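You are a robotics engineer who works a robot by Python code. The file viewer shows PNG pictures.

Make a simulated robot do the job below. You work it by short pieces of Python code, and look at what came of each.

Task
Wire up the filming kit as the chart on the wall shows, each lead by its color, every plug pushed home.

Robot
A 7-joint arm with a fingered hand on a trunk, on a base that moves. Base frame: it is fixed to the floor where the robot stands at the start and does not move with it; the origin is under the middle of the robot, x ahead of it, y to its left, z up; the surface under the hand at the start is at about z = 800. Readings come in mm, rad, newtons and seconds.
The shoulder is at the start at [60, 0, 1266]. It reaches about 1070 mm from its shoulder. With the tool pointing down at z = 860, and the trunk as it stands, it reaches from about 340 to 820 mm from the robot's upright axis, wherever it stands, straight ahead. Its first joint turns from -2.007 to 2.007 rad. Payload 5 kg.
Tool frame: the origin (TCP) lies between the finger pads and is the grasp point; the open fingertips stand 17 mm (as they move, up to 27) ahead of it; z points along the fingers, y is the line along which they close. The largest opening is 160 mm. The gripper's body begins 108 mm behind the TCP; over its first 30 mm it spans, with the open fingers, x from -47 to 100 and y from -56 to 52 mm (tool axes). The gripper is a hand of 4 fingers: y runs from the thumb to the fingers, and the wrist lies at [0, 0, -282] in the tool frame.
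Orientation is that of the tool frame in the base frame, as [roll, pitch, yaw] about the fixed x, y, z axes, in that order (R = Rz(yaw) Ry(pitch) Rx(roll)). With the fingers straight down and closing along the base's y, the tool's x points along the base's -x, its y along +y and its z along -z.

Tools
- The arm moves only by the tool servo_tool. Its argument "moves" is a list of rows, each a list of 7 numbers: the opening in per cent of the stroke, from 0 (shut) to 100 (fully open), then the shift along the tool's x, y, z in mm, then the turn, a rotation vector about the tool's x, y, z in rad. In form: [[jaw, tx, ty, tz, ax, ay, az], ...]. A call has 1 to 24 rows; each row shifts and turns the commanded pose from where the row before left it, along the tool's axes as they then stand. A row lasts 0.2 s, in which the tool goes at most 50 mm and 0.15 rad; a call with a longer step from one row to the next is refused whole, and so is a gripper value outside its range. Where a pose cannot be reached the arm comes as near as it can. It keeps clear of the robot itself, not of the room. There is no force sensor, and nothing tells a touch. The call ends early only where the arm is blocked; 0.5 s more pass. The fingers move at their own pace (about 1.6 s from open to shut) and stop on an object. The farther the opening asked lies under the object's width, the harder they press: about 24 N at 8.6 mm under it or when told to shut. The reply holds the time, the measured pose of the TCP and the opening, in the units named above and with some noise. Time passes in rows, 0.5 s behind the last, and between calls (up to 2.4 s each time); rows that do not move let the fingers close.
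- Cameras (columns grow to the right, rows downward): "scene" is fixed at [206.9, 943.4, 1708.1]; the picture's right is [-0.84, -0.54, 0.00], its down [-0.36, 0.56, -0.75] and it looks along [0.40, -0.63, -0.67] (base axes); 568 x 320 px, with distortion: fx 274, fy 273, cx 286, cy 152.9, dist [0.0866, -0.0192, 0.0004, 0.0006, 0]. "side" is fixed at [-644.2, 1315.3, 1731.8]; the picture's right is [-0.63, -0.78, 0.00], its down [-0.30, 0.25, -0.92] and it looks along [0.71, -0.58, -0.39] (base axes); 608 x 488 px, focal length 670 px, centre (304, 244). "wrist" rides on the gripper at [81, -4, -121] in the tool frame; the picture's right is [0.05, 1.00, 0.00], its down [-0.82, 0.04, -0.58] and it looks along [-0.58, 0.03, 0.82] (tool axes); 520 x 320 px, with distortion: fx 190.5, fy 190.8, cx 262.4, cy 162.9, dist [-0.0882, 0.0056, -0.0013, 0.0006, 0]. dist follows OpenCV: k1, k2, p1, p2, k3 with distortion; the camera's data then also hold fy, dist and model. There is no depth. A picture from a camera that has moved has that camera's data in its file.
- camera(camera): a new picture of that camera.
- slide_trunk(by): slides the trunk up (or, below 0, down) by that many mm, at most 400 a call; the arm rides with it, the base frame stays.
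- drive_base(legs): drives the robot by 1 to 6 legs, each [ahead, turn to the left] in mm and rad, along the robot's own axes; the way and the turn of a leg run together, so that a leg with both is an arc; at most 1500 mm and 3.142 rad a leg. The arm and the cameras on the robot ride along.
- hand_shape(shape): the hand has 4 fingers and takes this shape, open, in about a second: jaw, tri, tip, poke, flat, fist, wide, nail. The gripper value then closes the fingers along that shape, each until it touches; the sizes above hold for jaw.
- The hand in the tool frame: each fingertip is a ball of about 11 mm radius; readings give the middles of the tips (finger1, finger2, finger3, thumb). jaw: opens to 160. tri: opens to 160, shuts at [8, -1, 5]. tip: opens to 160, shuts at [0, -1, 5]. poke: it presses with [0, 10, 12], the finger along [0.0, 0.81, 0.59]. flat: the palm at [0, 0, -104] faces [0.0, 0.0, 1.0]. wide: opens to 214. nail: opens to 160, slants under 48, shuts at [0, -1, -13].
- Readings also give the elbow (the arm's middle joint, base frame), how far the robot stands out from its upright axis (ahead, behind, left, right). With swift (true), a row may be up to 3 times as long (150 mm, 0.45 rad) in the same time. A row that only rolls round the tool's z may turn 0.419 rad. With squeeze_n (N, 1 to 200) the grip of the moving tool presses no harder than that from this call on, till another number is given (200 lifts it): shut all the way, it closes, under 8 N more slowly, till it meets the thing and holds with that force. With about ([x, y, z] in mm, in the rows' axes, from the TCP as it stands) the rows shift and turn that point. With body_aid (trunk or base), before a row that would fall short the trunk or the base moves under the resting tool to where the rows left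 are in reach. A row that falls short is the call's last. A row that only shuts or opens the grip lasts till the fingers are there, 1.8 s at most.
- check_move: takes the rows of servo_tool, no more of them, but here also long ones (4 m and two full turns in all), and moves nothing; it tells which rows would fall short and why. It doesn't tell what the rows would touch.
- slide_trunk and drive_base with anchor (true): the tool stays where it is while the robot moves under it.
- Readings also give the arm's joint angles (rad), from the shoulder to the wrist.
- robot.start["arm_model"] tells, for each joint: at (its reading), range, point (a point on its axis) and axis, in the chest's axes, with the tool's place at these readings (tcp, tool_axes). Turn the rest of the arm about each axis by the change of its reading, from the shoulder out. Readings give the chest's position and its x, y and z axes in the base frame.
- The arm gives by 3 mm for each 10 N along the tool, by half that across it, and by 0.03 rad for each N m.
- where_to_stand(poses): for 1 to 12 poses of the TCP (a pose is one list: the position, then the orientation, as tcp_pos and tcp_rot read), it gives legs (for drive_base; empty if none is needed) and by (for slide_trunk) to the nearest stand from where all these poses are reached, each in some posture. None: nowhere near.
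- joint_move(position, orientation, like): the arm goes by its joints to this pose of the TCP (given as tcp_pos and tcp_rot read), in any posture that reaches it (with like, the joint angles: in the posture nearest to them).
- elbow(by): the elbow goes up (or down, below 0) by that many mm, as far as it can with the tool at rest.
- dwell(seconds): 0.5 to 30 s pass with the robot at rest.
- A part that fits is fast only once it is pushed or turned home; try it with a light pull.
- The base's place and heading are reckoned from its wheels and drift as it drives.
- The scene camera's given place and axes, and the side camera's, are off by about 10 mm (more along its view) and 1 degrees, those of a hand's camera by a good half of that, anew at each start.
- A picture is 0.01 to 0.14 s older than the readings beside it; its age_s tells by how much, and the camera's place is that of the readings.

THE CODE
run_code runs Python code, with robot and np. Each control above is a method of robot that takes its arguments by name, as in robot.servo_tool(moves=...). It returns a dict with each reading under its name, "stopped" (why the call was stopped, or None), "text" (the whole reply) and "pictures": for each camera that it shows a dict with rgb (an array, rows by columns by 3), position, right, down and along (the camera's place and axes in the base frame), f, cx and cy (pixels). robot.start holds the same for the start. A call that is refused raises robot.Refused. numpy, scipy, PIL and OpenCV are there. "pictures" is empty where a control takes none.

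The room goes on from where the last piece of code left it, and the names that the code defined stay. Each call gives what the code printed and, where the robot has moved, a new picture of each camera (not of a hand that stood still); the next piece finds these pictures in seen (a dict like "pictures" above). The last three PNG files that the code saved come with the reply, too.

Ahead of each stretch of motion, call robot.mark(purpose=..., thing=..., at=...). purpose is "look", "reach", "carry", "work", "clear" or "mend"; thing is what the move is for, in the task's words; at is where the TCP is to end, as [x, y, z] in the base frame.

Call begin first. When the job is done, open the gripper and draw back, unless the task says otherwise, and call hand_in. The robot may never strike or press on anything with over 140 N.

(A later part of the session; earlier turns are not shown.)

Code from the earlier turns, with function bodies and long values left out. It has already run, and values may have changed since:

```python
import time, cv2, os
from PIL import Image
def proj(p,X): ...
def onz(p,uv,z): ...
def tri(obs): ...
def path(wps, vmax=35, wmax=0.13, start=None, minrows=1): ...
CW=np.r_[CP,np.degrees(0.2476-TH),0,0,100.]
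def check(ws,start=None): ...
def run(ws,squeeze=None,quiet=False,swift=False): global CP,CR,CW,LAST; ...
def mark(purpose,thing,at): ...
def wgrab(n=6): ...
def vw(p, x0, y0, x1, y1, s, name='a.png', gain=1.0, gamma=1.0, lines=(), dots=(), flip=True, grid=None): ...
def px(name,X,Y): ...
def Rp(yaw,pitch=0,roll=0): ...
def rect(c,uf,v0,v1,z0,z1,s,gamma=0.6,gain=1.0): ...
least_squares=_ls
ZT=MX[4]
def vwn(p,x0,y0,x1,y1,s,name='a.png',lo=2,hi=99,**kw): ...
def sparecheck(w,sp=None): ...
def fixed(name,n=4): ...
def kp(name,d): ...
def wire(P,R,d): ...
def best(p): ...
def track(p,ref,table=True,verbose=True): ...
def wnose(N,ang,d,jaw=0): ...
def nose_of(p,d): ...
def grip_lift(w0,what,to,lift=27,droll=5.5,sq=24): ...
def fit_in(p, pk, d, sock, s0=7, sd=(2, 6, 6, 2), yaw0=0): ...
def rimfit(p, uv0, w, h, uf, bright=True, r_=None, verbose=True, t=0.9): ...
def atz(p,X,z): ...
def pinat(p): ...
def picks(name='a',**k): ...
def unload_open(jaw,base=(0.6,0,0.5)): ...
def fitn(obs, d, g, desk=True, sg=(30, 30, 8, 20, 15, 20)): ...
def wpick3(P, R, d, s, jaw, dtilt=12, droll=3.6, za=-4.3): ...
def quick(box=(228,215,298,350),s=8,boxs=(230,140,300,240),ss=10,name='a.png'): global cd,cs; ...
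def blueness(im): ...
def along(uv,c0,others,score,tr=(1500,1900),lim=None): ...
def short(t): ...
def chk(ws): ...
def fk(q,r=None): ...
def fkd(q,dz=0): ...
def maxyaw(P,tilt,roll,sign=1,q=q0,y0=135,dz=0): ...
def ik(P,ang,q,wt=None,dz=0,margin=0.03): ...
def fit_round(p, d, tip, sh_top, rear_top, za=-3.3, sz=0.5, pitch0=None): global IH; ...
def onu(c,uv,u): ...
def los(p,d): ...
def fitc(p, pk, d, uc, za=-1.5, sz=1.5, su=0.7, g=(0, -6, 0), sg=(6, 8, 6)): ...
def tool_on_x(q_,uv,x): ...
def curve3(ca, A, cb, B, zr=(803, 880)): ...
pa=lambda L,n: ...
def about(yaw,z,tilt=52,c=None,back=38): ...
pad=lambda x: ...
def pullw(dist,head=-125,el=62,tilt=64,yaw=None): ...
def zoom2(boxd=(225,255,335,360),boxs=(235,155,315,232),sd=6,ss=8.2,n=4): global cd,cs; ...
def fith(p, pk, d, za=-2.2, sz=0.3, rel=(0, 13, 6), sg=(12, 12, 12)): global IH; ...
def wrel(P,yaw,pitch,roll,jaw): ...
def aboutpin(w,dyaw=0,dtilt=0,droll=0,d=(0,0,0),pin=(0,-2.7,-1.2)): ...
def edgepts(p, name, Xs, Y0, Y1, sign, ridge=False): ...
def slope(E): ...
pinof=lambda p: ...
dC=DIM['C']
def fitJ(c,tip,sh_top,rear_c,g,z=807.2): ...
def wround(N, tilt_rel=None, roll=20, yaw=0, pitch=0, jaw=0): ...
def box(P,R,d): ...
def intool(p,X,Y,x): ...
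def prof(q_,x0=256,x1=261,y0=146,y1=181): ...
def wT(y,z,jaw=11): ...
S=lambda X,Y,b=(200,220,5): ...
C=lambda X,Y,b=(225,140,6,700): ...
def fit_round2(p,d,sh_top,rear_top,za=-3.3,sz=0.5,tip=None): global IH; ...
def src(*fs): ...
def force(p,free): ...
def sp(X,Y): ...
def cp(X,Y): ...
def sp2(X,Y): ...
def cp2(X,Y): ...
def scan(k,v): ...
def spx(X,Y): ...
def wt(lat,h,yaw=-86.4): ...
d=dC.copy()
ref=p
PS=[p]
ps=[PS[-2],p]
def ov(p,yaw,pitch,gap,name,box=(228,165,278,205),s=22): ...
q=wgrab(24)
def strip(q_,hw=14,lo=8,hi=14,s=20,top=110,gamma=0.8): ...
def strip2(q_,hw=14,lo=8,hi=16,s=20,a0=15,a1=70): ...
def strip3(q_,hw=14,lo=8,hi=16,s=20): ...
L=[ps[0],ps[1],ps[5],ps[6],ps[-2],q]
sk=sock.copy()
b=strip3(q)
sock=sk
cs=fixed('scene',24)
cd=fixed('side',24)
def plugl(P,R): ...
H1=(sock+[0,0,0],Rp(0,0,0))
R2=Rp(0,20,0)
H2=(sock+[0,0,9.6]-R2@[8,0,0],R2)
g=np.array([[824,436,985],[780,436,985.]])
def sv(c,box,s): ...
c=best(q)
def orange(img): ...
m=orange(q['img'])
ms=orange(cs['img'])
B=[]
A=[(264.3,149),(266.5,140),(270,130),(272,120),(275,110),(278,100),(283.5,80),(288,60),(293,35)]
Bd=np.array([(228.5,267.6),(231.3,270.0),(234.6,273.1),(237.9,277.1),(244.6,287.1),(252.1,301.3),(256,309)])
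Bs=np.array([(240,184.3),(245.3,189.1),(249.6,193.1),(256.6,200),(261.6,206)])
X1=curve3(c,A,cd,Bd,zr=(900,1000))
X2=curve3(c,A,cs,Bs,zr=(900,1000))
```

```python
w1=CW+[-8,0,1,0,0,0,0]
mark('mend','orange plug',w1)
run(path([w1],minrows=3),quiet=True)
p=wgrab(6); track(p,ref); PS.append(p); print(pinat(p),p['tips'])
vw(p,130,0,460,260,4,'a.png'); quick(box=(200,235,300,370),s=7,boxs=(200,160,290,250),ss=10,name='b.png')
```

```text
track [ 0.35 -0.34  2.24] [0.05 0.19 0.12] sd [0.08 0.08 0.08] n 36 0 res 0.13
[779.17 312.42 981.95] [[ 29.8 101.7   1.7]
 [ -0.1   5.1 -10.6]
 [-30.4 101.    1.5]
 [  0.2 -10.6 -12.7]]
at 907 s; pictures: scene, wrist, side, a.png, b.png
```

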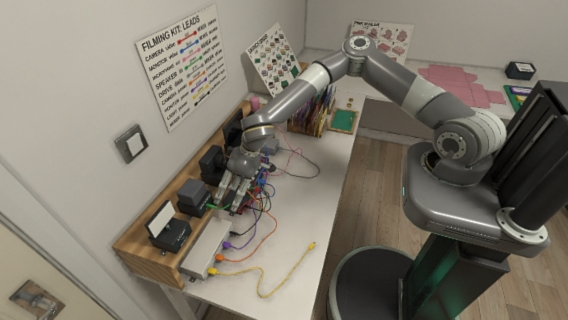

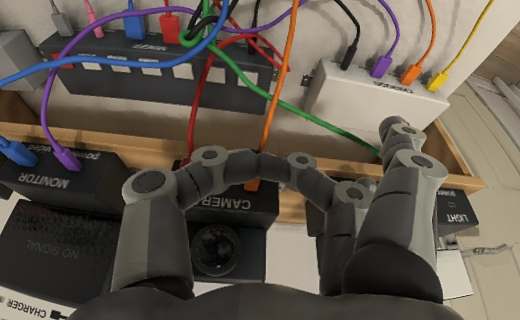

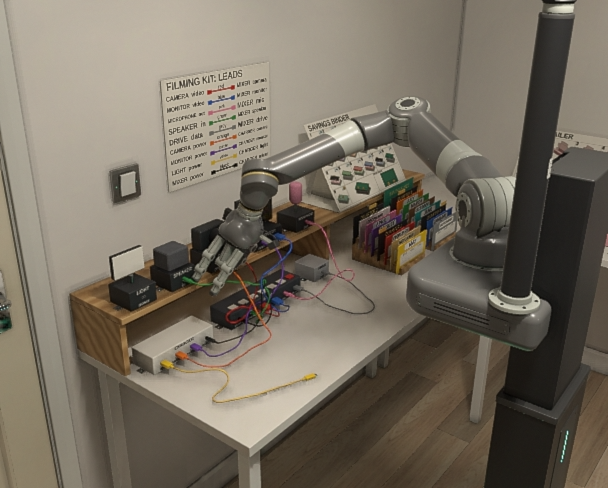

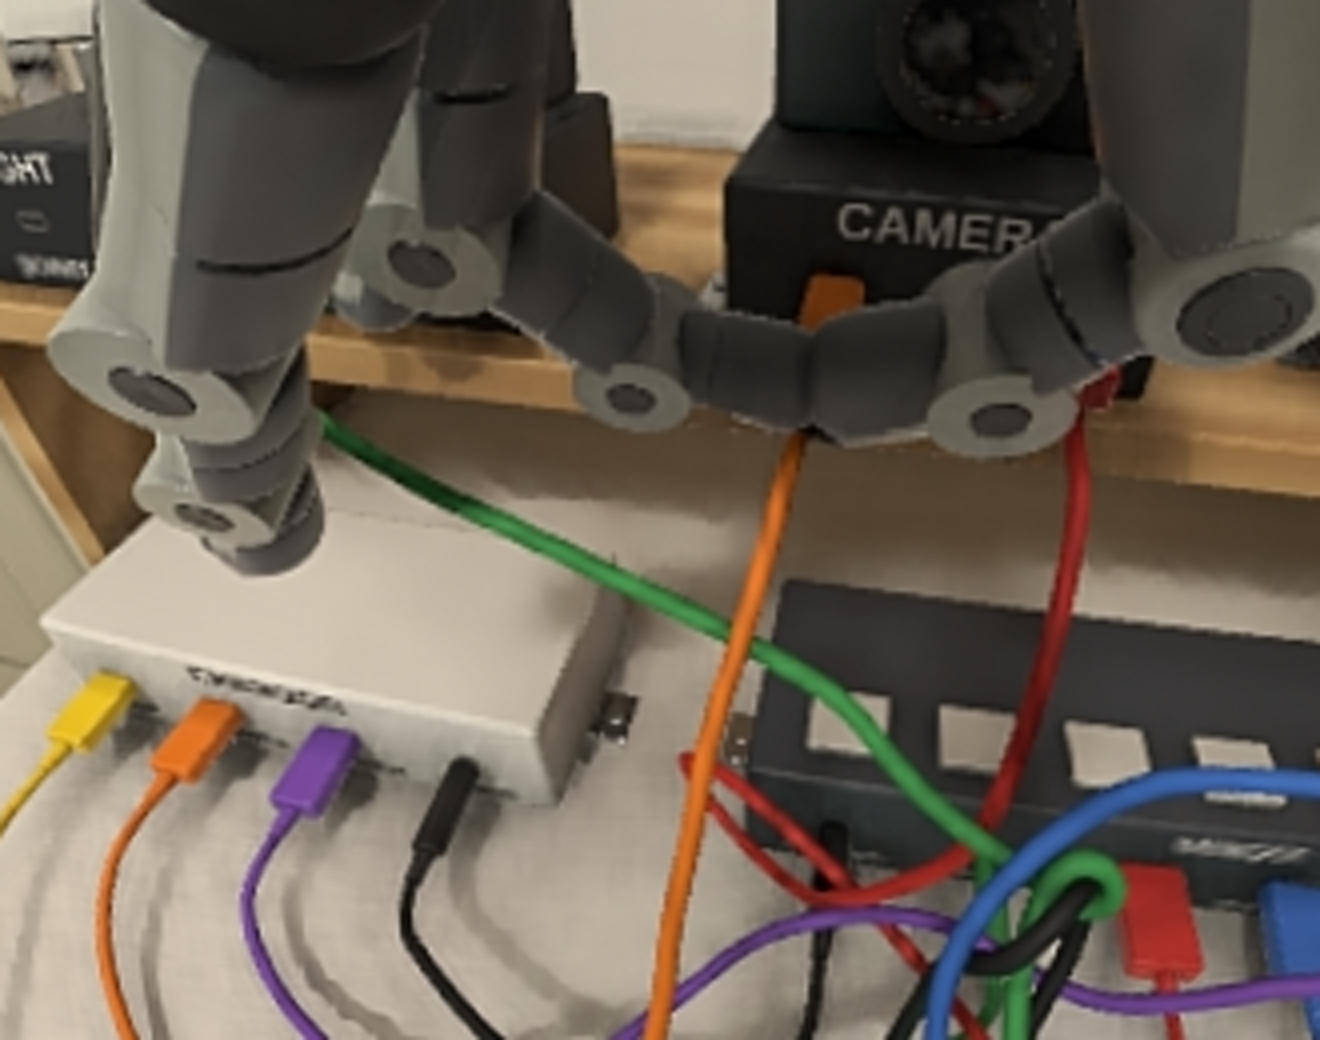

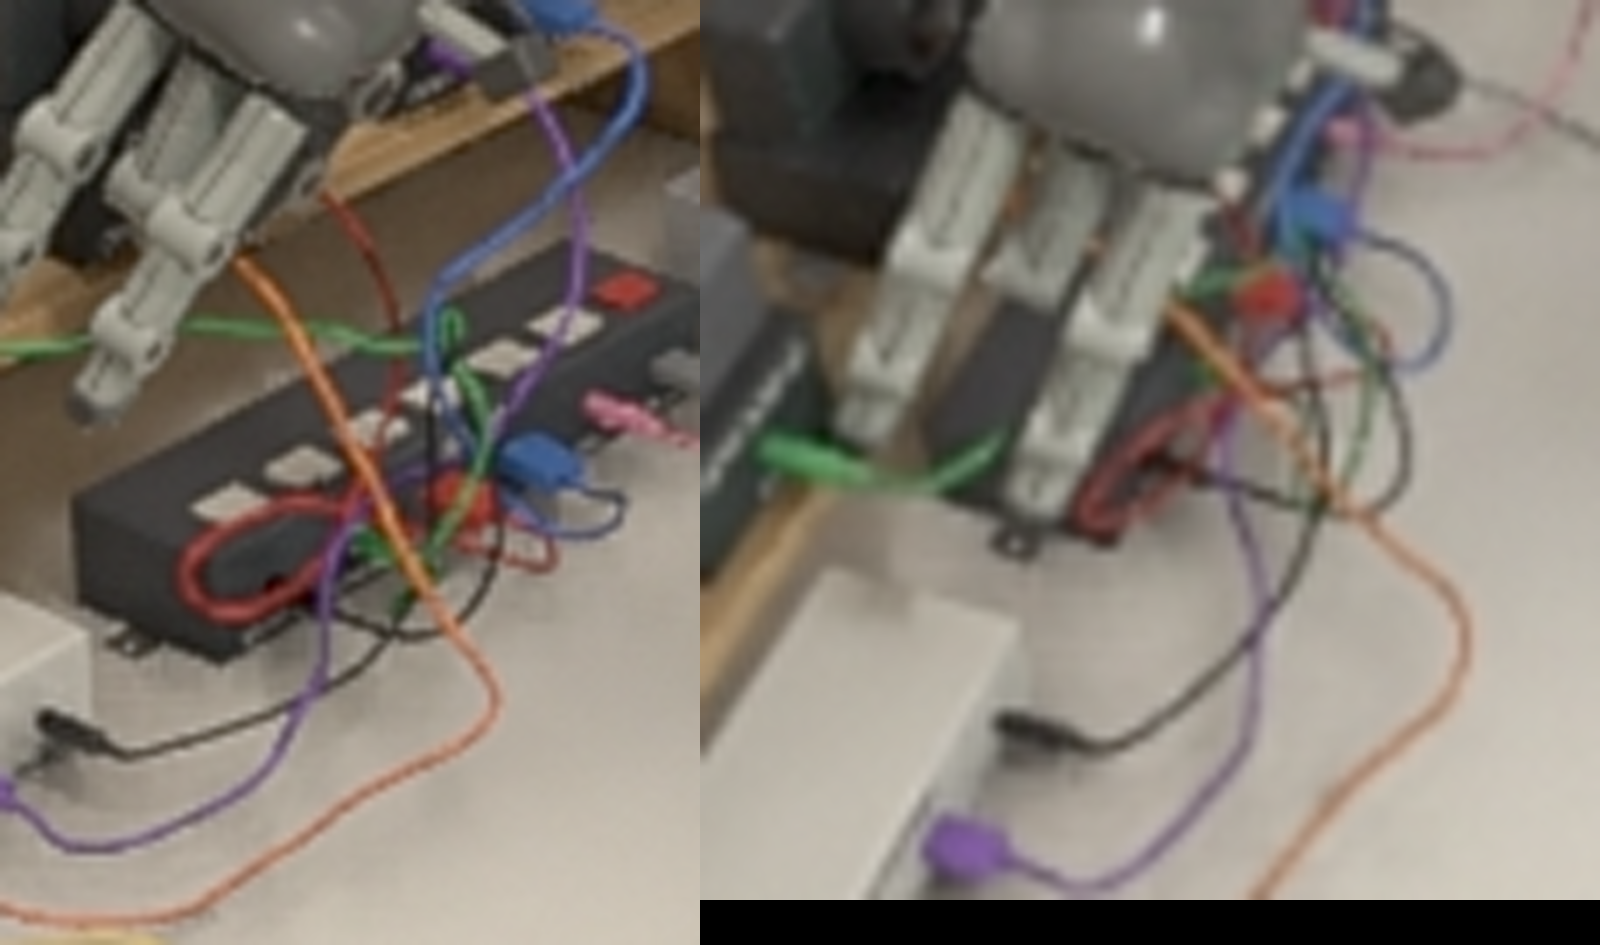

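```python
q2=wgrab(24); track(q2,ref)
Image.fromarray(np.vstack([np.hstack([strip(x,hi=16) for x in (ps[-2],q,q2)]),np.hstack([strip3(x) for x in (ps[-2],q,q2)])])).save('a.png')
Image.fromarray(np.hstack([vwn(x,235,140,280,205,14,None,gamma=0.8) for x in (q,q2)])).save('b.png')
```

```text
track [ 0.35 -0.34  2.24] [0.05 0.19 0.12] sd [0.08 0.08 0.08] n 36 0 res 0.13
at 907 s; pictures: a.png, b.png
```

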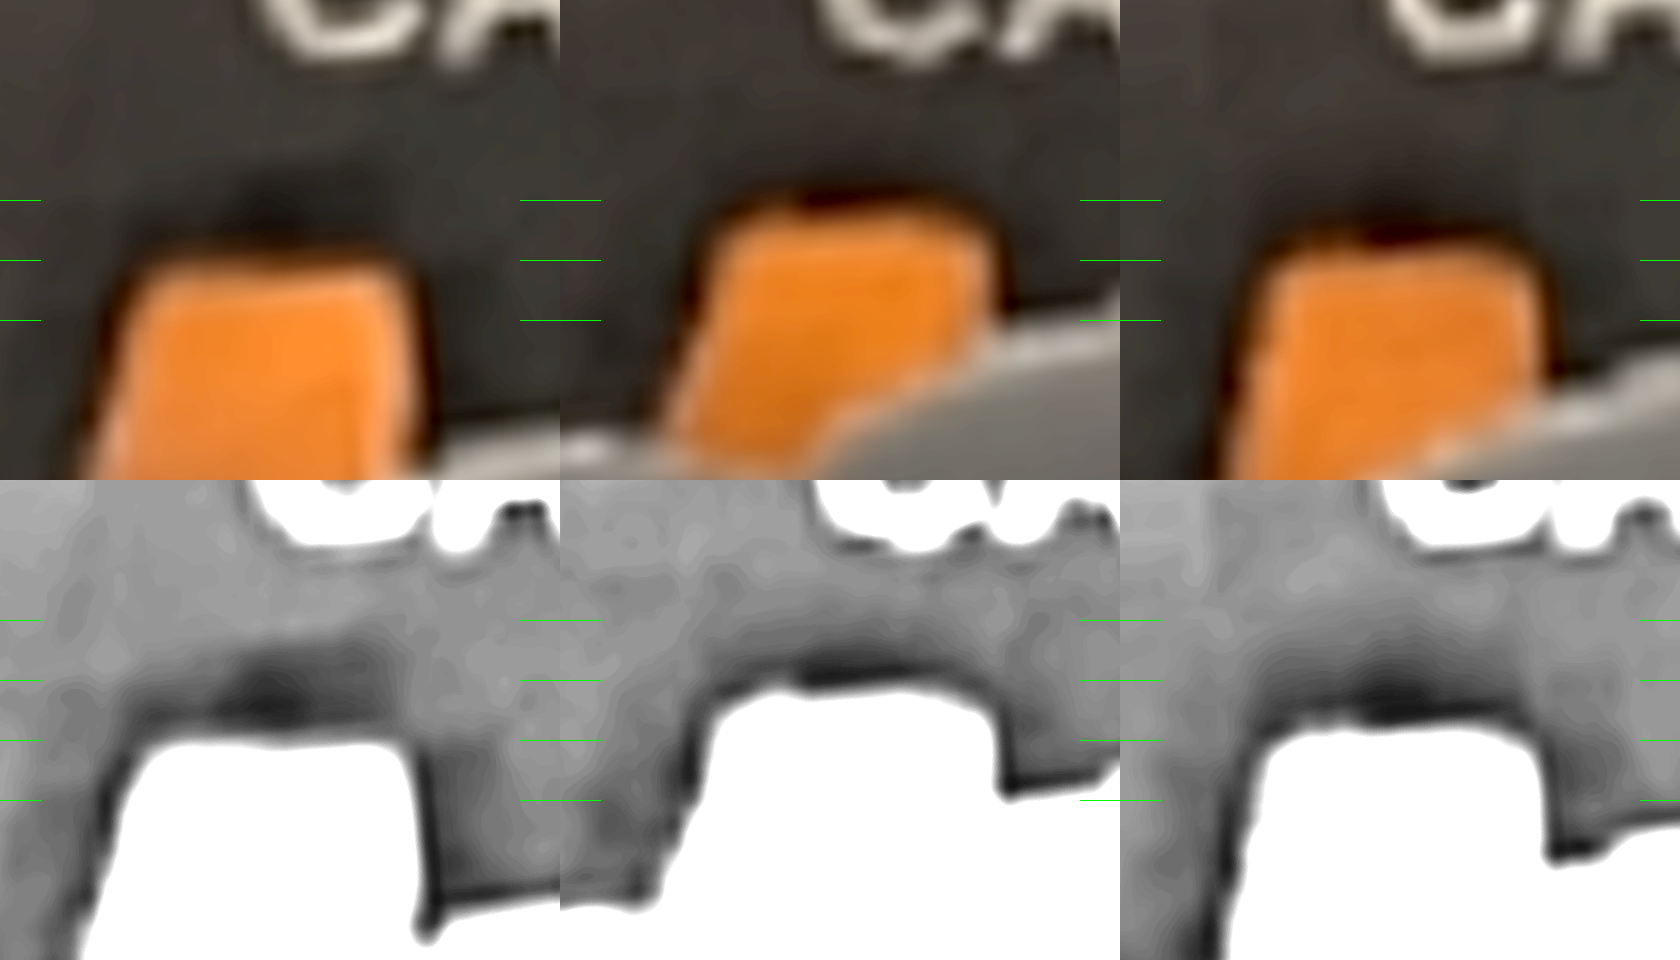

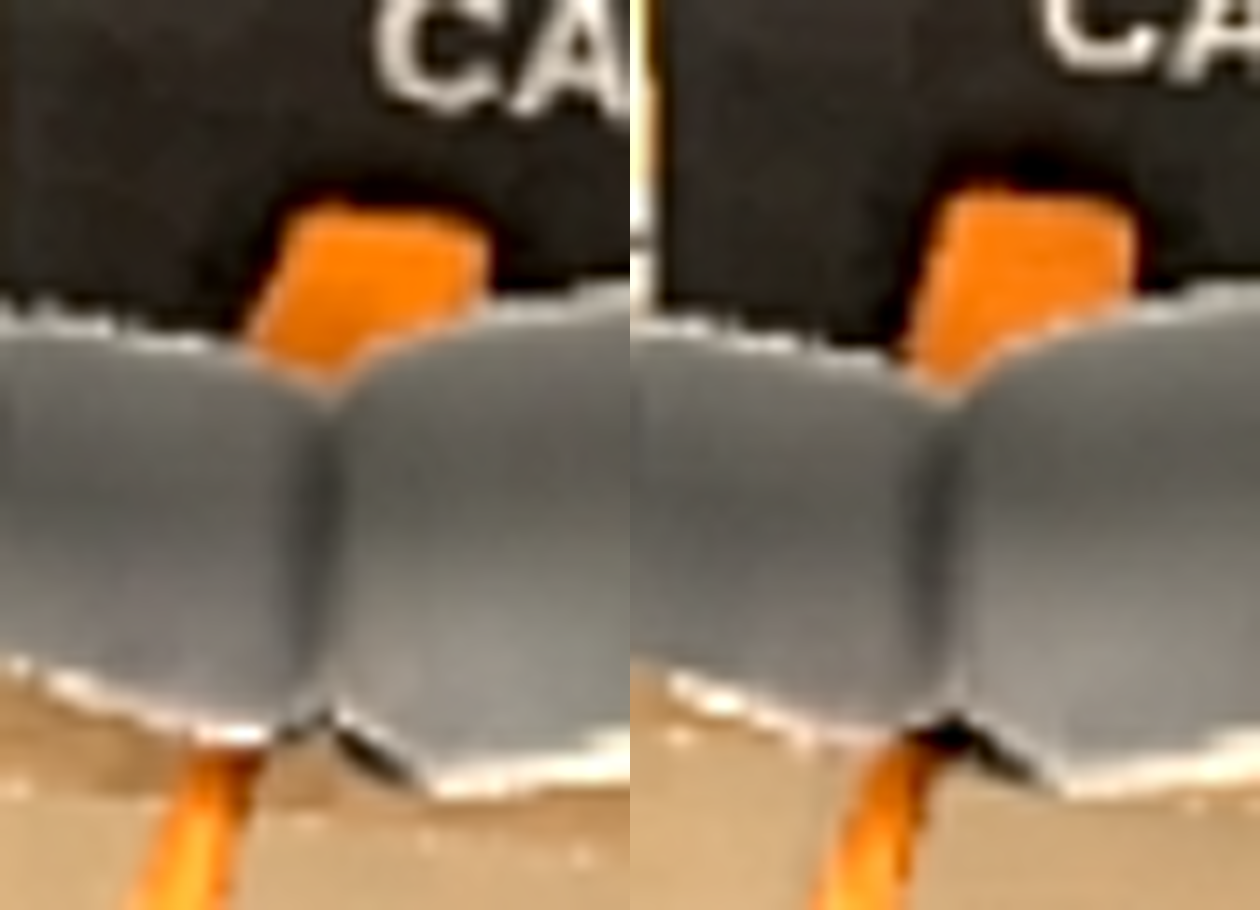

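```python
w1=CW+[-3,0,7,0,0,0,0]; w1[6]=6/1.6
w2=CW+[-12,0,16,0,0,0,0]; w2[6]=22/1.6
mark('clear','orange plug',w2)
print(sparecheck(w2,[[30,124,-15],0,[-30,124,-15]]))
run(path([w1,w2],vmax=8),squeeze=200,quiet=True)
p=wgrab(16); track(p,ref); PS.append(p); print(pinat(p),p['tips'])
vw(p,130,60,460,260,4,'a.png'); ov(p,0,0,0,'b.png',box=(225,150,280,200),s=18); Image.fromarray(np.hstack([strip(p,hi=16),strip3(p)])).save('c.png')
```

```text
[array([ 778.6,  441.3, 1015.7]), array([722.8, 435.7, 994.2])]
track [ 0.76 -0.66  1.08] [0.08 0.13 0.19] sd [0.18 0.1  0.1 ] n 35 0 res 0.1
[767.58 312.09 996.79] [[ 30.1 121.9 -12.4]
 [ -0.4  21.5 -12.1]
 [-29.8 121.7 -12.3]
 [ -0.5 -22.8 -14.1]]
at 909 s; pictures: scene, wrist, side, a.png, b.png, c.png
```

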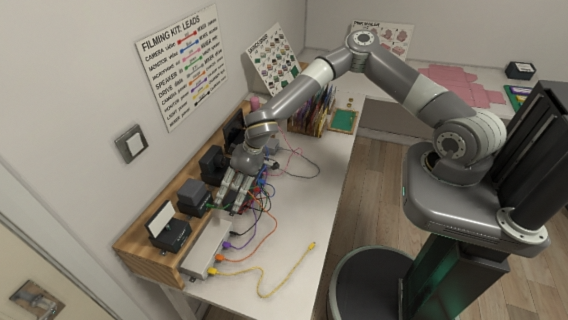

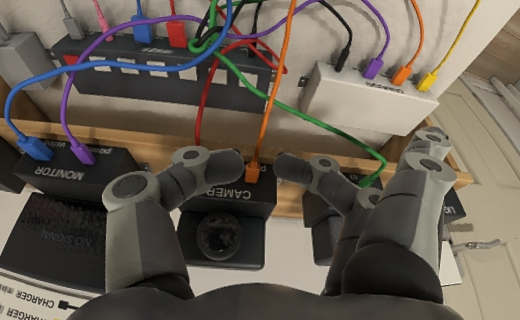

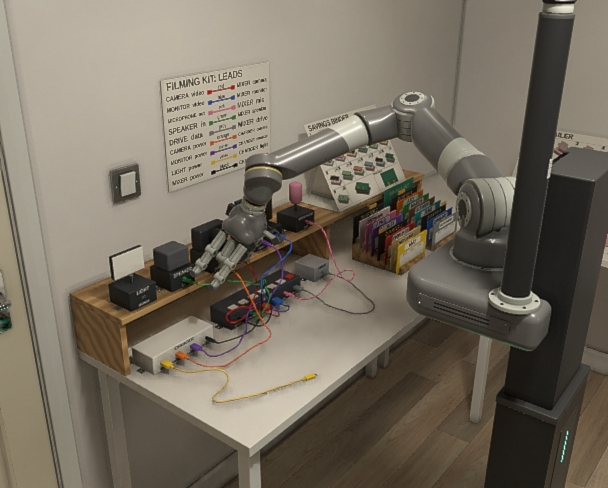

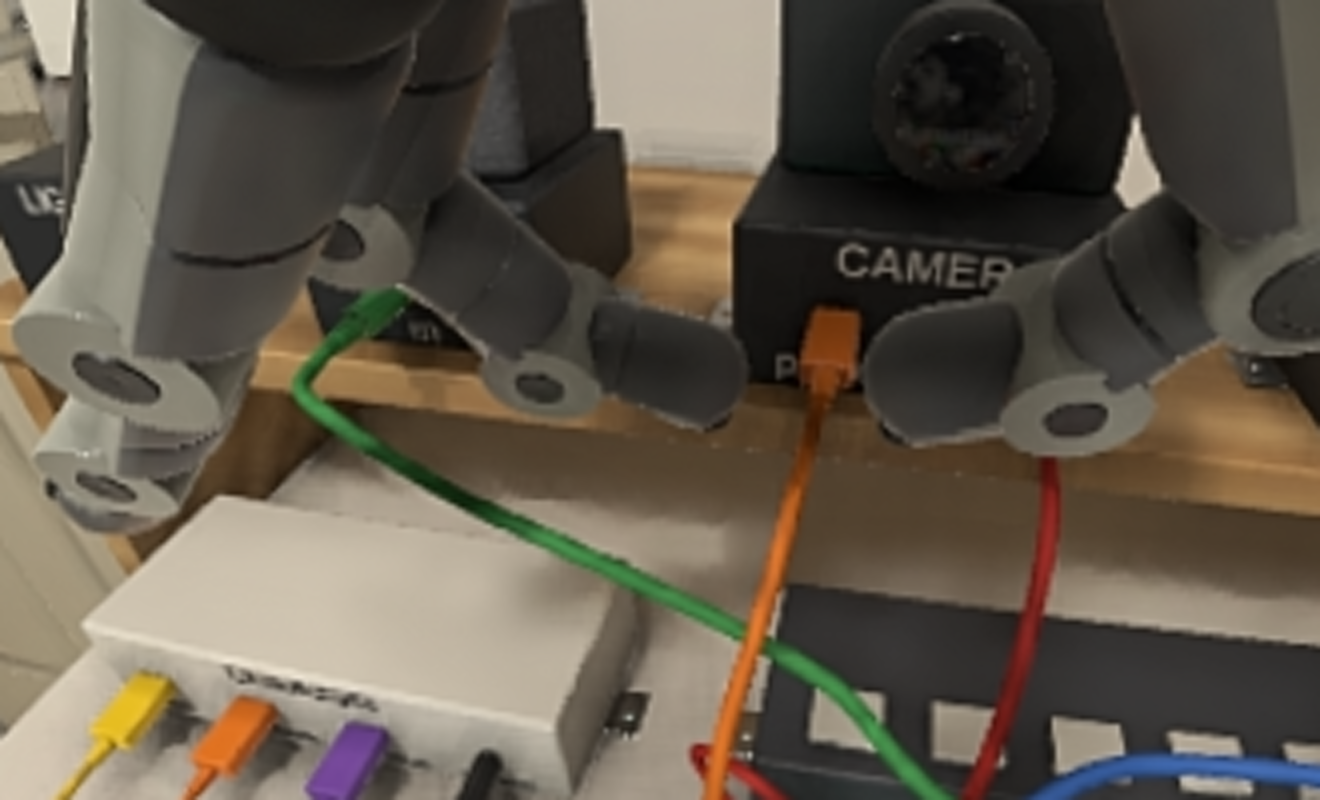

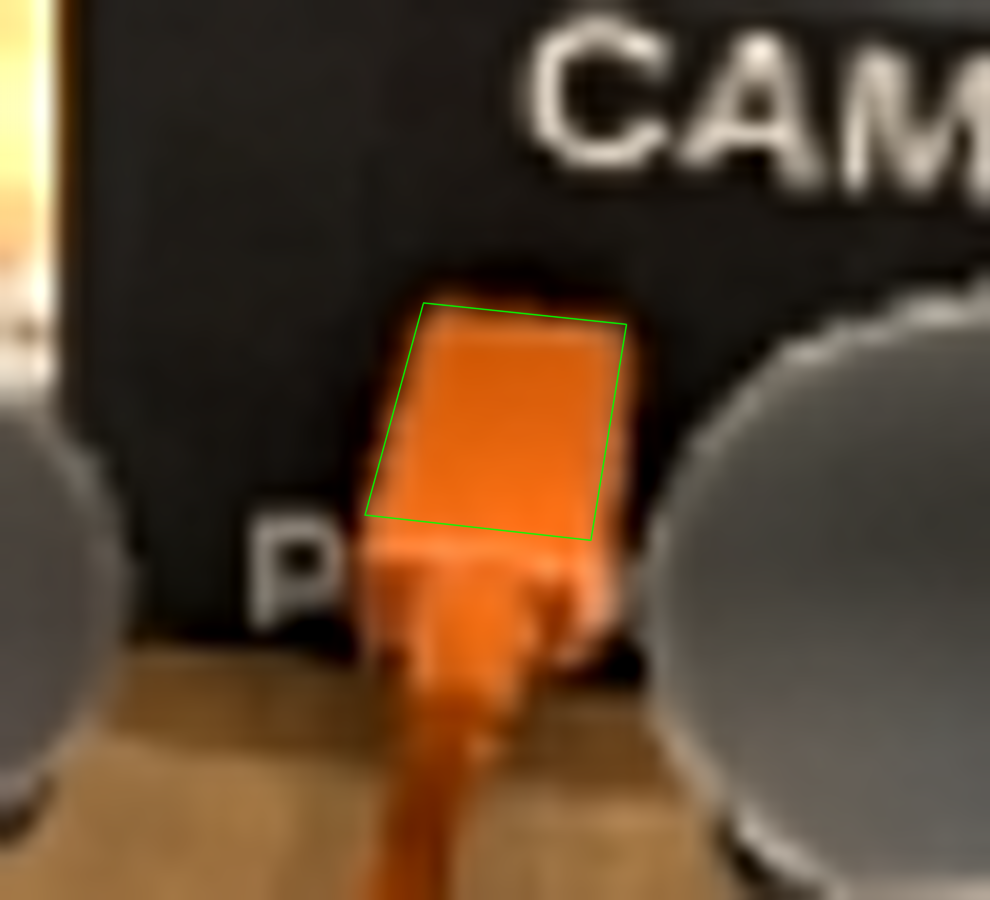

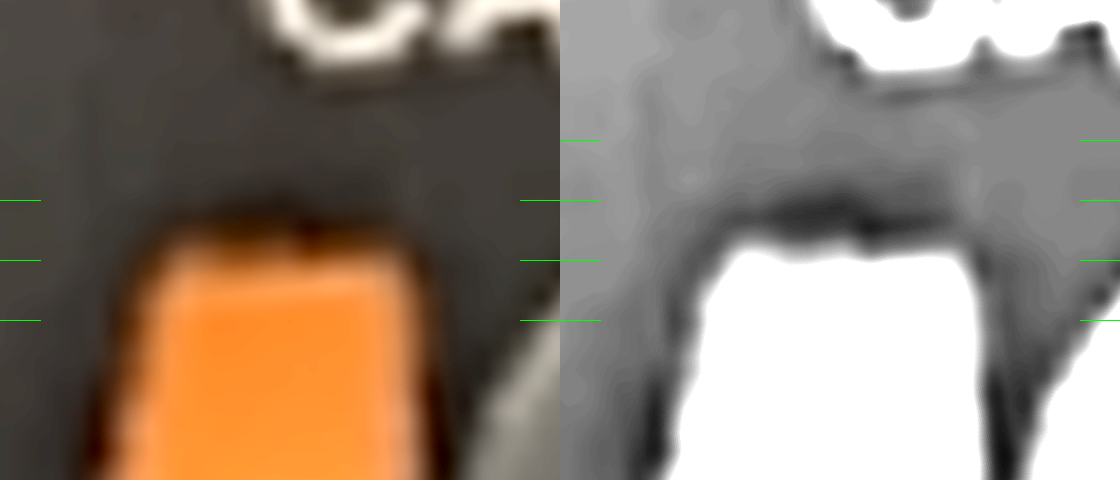

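```python
c=best(p)
a=vwn(p,240,155,270,190,26,'a.png',gamma=0.9)
b=vwn(p,62,132,102,172,24,'b.png',gamma=0.9)
cd=fixed('side',8); vw(cd,200,245,250,285,20,'c.png',flip=False,gamma=0.7,dots=[(proj(cd,np.array([sock,sock-[24.8,0,0]])),(0,255,0))]);
```

```text
at 909 s; pictures: a.png, b.png, c.png
```

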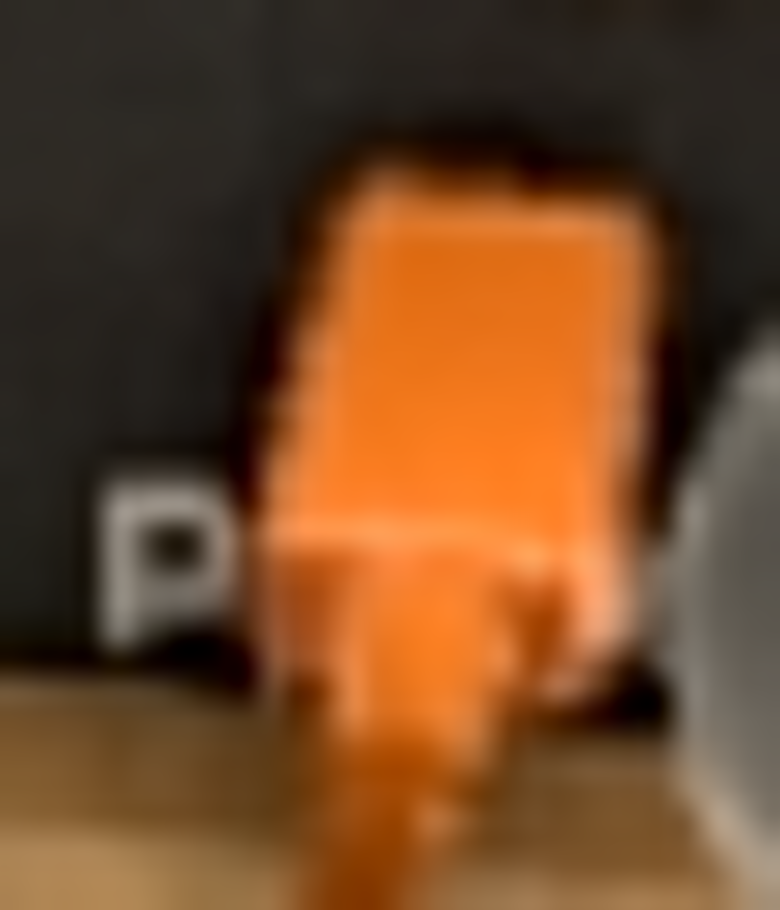

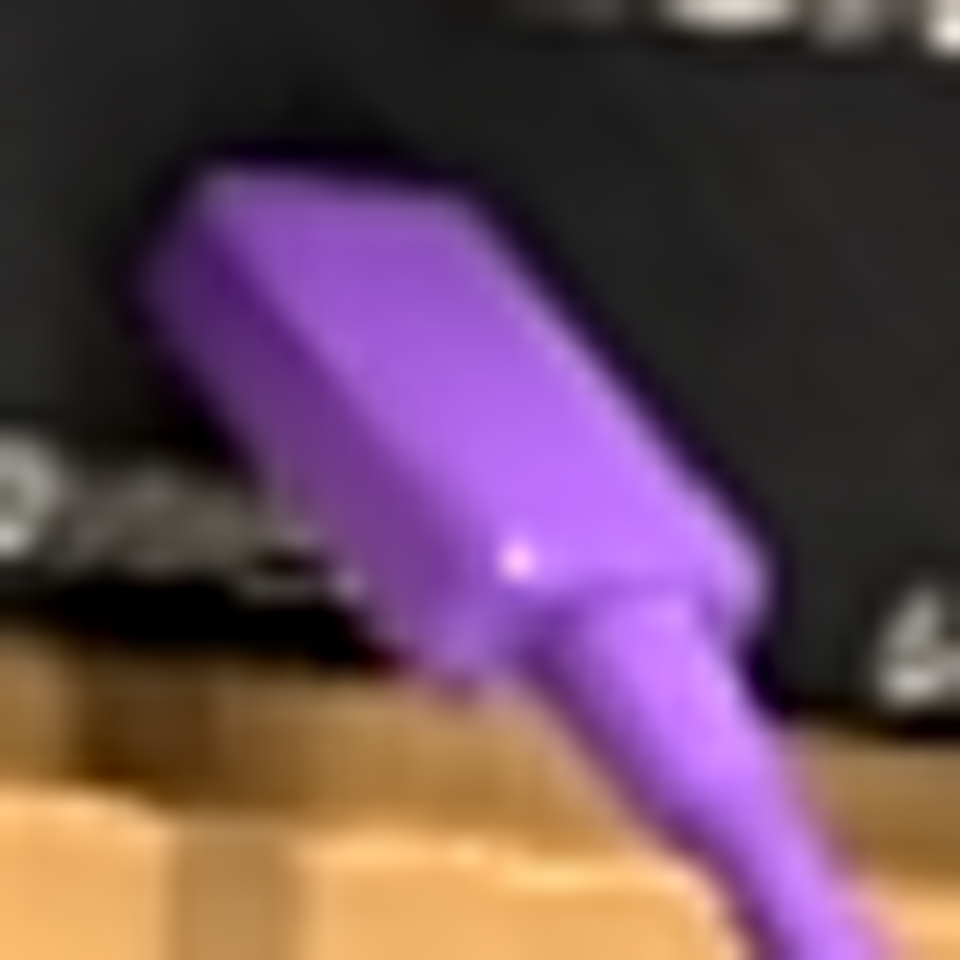

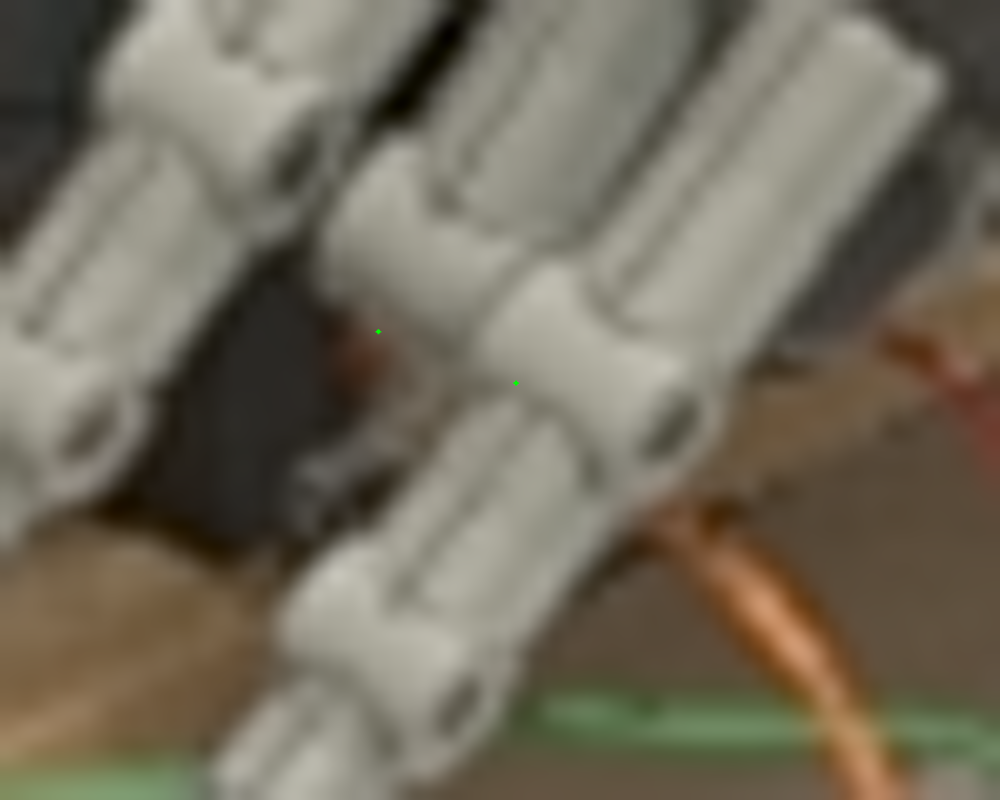

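```python
pko=picks('a',flt=(355,175),frt=(655,200),rlt=(265,525),rrt=(590,555))
pkp=picks('b',flt=(205,178),frt=(470,200),rlt=(512,565),rrt=(765,585))
def fitflush(pk,uf,g):
    def f(y): R=Rp(y[2],y[3],0); P=np.array([uf,y[0],y[1]]); return np.concatenate([proj(c,P+R@kp(k,d))-uv for k,uv in pk.items()])
    o=least_squares(f,np.r_[g,0,0]); print(o.x.round(2),o.fun.round(1))
fitflush(pko,sock[0],sock[1:]); fitflush(pkp,824.4,[138,985.5])
P,R=fit_in(p,pko,d,sock,s0=1,sd=(3,6,6,2))
for n in ('SOCK','socks','S_'):
    if n in globals(): print(n,globals()[n])
```

```text
[312.31 985.91  -0.44   4.5 ] [-0.1  0.1  0.2 -0.1 -0.   0.1 -0.  -0.2]
[138.7  986.07  -0.12   6.26] [-0.2  0.3  0.4 -0.2  0.2  0.2 -0.3 -0.3]
gap -0.6 yaw -0.4 pitch 4.5 roll -0.8 [-0.19  0.03  0.1 ] cost 1.0 rear [799.7 312.5 983.6]
at 909 s; pictures: none, as the robot has not moved
```

```python
sockO=sock.copy(); pO=p
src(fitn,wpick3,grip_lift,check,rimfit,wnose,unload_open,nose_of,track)
cd=fixed('side',8); cs=fixed('scene',8)
vw(cd,285,360,335,395,20,'a.png',flip=False,gamma=0.9); vw(cs,290,228,330,268,20,'b.png',flip=False,gamma=0.9);
```

```text
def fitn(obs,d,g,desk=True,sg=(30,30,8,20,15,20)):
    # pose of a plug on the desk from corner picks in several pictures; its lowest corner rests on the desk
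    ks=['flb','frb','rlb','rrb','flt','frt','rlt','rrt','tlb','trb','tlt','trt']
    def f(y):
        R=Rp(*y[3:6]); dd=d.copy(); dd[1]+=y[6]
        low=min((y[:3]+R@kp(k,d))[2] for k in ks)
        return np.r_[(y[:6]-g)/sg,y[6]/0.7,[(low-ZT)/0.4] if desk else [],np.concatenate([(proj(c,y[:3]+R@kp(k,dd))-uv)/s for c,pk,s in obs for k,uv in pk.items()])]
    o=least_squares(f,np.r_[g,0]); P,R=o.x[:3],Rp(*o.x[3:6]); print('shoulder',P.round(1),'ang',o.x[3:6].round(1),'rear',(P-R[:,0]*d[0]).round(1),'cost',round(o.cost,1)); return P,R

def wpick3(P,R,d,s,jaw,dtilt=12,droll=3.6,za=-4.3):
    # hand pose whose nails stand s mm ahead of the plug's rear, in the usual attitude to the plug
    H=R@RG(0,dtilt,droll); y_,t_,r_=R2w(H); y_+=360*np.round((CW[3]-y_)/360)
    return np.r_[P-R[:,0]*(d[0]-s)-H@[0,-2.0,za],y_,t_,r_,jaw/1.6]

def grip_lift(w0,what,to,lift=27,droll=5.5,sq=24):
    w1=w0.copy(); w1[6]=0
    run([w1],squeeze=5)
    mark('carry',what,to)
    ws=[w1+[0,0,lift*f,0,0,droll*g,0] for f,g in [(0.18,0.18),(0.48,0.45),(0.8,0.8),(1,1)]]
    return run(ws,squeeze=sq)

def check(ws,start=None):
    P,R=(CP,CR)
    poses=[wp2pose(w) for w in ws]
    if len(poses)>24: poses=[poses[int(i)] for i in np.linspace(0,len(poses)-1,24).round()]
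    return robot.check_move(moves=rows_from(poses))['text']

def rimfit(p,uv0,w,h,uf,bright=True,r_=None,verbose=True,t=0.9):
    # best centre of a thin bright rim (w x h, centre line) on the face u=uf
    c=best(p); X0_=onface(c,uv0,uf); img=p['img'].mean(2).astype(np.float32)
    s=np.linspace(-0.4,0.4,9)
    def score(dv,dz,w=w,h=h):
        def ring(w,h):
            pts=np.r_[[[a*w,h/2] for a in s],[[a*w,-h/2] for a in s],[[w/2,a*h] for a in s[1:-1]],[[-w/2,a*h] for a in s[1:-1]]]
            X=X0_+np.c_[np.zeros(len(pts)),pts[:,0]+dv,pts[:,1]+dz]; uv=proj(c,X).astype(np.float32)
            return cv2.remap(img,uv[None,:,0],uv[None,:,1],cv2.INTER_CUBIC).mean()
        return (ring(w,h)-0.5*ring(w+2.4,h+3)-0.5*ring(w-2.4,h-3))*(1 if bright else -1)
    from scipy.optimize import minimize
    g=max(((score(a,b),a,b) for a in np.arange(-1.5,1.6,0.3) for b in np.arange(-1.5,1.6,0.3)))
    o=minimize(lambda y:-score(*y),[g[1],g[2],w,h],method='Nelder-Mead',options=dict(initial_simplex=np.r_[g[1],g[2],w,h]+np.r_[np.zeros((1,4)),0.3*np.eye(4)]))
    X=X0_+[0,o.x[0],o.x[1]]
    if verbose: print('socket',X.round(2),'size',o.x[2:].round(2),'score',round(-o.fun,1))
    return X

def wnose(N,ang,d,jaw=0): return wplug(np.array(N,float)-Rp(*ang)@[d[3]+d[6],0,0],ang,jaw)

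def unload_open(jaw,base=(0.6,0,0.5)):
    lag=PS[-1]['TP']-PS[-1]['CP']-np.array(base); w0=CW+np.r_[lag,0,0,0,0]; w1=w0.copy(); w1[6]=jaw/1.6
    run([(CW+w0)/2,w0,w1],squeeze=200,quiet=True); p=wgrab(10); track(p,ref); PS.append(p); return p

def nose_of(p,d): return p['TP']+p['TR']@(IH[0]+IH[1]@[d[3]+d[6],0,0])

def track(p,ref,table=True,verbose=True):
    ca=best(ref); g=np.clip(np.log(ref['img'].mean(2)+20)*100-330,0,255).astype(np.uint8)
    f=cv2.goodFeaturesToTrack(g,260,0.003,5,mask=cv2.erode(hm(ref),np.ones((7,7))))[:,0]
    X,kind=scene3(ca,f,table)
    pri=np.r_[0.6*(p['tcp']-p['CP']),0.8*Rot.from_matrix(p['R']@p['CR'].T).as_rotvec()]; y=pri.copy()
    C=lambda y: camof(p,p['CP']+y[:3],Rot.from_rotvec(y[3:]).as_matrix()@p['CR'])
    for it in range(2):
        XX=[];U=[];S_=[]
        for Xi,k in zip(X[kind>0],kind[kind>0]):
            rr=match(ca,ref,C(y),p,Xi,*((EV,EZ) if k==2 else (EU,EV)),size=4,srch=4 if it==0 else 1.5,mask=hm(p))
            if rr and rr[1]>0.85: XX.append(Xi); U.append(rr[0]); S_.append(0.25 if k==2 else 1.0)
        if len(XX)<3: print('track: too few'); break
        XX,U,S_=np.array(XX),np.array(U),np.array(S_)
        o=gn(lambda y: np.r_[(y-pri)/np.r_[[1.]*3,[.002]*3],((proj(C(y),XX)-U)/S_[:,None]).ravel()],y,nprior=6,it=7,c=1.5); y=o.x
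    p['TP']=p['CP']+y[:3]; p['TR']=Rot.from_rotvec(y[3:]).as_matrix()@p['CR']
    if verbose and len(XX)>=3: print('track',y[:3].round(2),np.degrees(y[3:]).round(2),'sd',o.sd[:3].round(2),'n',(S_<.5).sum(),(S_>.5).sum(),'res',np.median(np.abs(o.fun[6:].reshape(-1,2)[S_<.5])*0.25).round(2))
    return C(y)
at 909 s; pictures: a.png, b.png
```

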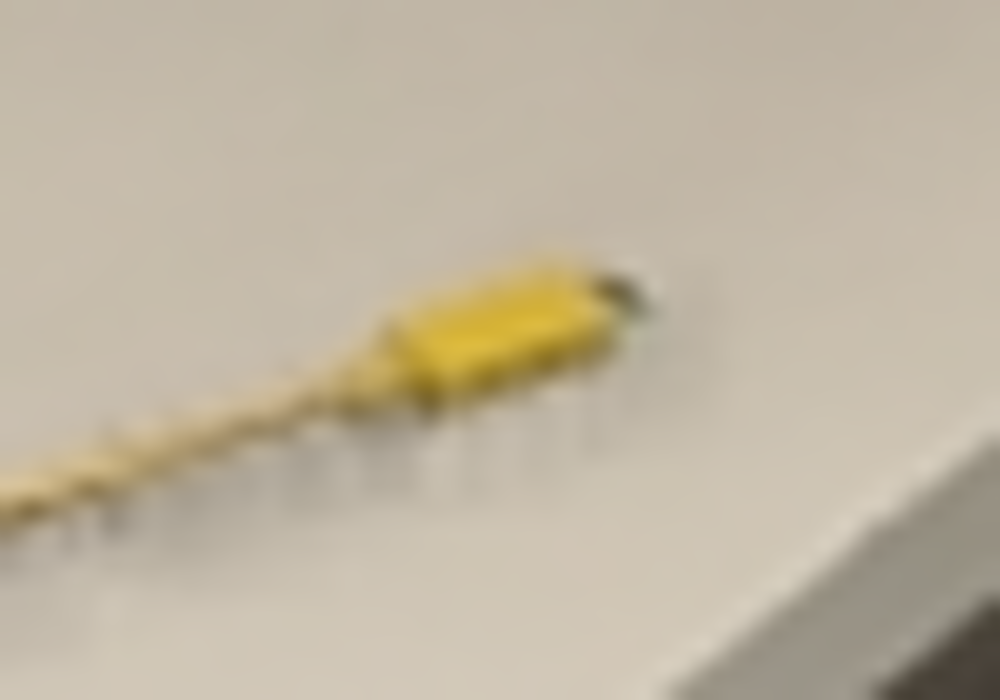

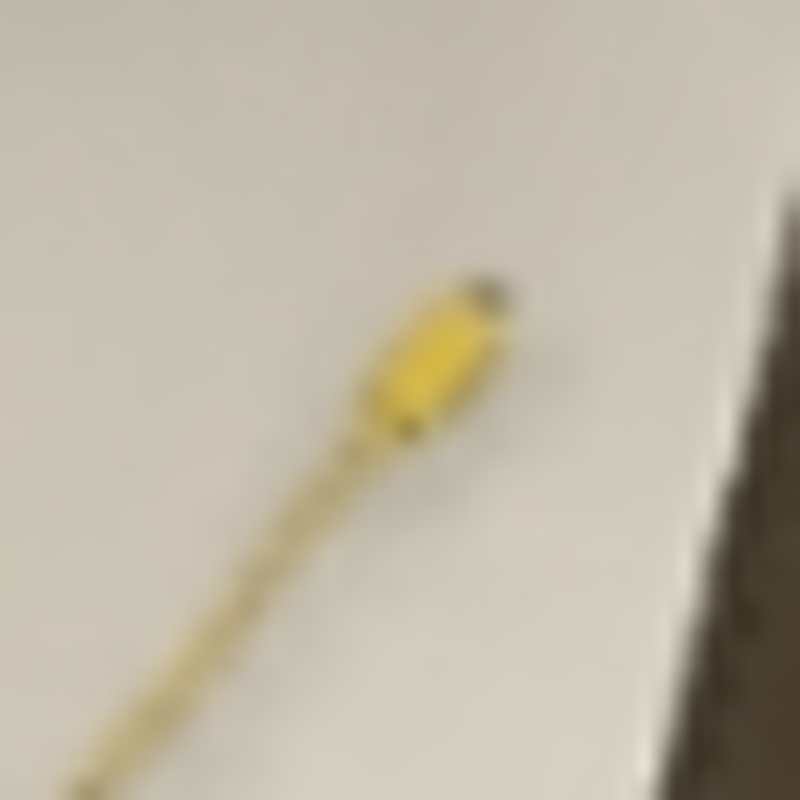

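```python
nA=onz(cd,px('a',590,300),ZT+4); rA=onz(cd,px('a',405,362),ZT+4); nB=onz(cs,px('b',475,315),ZT+4); rB=onz(cs,px('b',392,412),ZT+4)
print(nA.round(1),rA.round(1),nB.round(1),rB.round(1))
Py=(nA+nB)/2; Py[2]=ZT+3; dd_=(nA+nB-rA-rB); yw=np.degrees(np.arctan2(dd_[1],dd_[0])); print(Py,yw)
Ry_=Rp(yw,0,0)
wk=wpick3(Py,Ry_,dC,6,24,dtilt=12,droll=4.5); print(wk.round(1), sparecheck(wk,[[30,122,-12],0,[-30,122,-12]]), sparecheck(wk,[[30,94,4],0,[-30,94,4]]))
wh=wk+[0,0,42,0,0,0,0]
wps=[CW+[-40,5,35,0,-2,0,0],[660,345,1050,-12,17,1,15],[560,385,1000,-65,14,3,15],np.r_[wk[:2]+[5,3],wk[2]+100,wk[3]+6,wk[4:]],wh]
ws=path(wps); print(len(ws)); print(check(ws+[wk]))
sp=np.array([sparecheck(w,[[30,122,-12],0,[-30,122,-12]]) for w in ws]); print(np.c_[np.array(ws)[:,:4],sp.reshape(len(ws),6)].round(0))
vw(cs,180,150,340,310,7,'a.png',flip=False,gamma=0.9,dots=[(proj(cs,np.array(sparecheck(wk,[[30,122,-12],0,[-30,122,-12]]))),(255,0,0))]);
```

```text
[474.4 355.6 806.4] [483.9 379.5 806.4] [473.6 357.7 806.4] [482.9 380.4 806.4]
[474.023 356.629 805.42 ] -111.89383120617204
[ 482.9  372.4  801.4 -111.9   12.     4.5   15. ] [array([584.4, 302.6, 828.9]), array([607.2, 356.7, 816.4])] [array([558.4, 309.5, 811.1]), array([581.2, 363.6, 798.6])]
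20
every row is in reach
fingertips at the last pose, as now bent (base frame): [[510.0, 485.0, 819.0], [406.0, 471.0, 816.0], [501.0, 427.0, 830.0], [362.0, 478.0, 814.0]]
[[ 756.  316. 1005.    6.  768.  440. 1025.  712.  434. 1004.]
 [ 730.  320. 1026.    6.  743.  444. 1046.  686.  438. 1026.]
 [ 700.  329. 1040.    1.  722.  451. 1060.  665.  450. 1042.]
 [ 677.  338. 1047.   -6.  714.  457. 1069.  657.  463. 1051.]
 [ 657.  346. 1050.  -13.  709.  459. 1072.  653.  472. 1055.]
 [ 639.  354. 1048.  -20.  705.  459. 1071.  652.  479. 1054.]
 [ 624.  361. 1044.  -28.  703.  457. 1067.  652.  484. 1051.]
 [ 610.  369. 1038.  -35.  701.  453. 1062.  654.  487. 1046.]
 [ 598.  375. 1030.  -42.  698.  447. 1054.  656.  487. 1038.]
 [ 586.  380. 1021.  -49.  695.  439. 1046.  658.  484. 1030.]
 [ 574.  384. 1011.  -57.  690.  428. 1036.  658.  477. 1021.]
 [ 562.  385. 1001.  -64.  682.  414. 1027.  657.  467. 1012.]
 [ 548.  385.  991.  -71.  671.  398. 1016.  653.  454. 1002.]
 [ 535.  383.  979.  -79.  658.  382. 1005.  647.  439.  991.]
 [ 521.  382.  964.  -86.  643.  364.  991.  639.  423.  978.]
 [ 507.  380.  947.  -93.  626.  347.  974.  630.  405.  962.]
 [ 495.  377.  926. -100.  609.  330.  953.  620.  387.  940.]
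 [ 487.  375.  894. -107.  594.  314.  922.  612.  370.  910.]
 [ 483.  373.  860. -111.  587.  306.  888.  608.  360.  876.]
 [ 483.  372.  843. -112.  584.  303.  871.  607.  357.  858.]]
at 909 s; pictures: scene, wrist, side, a.png
```

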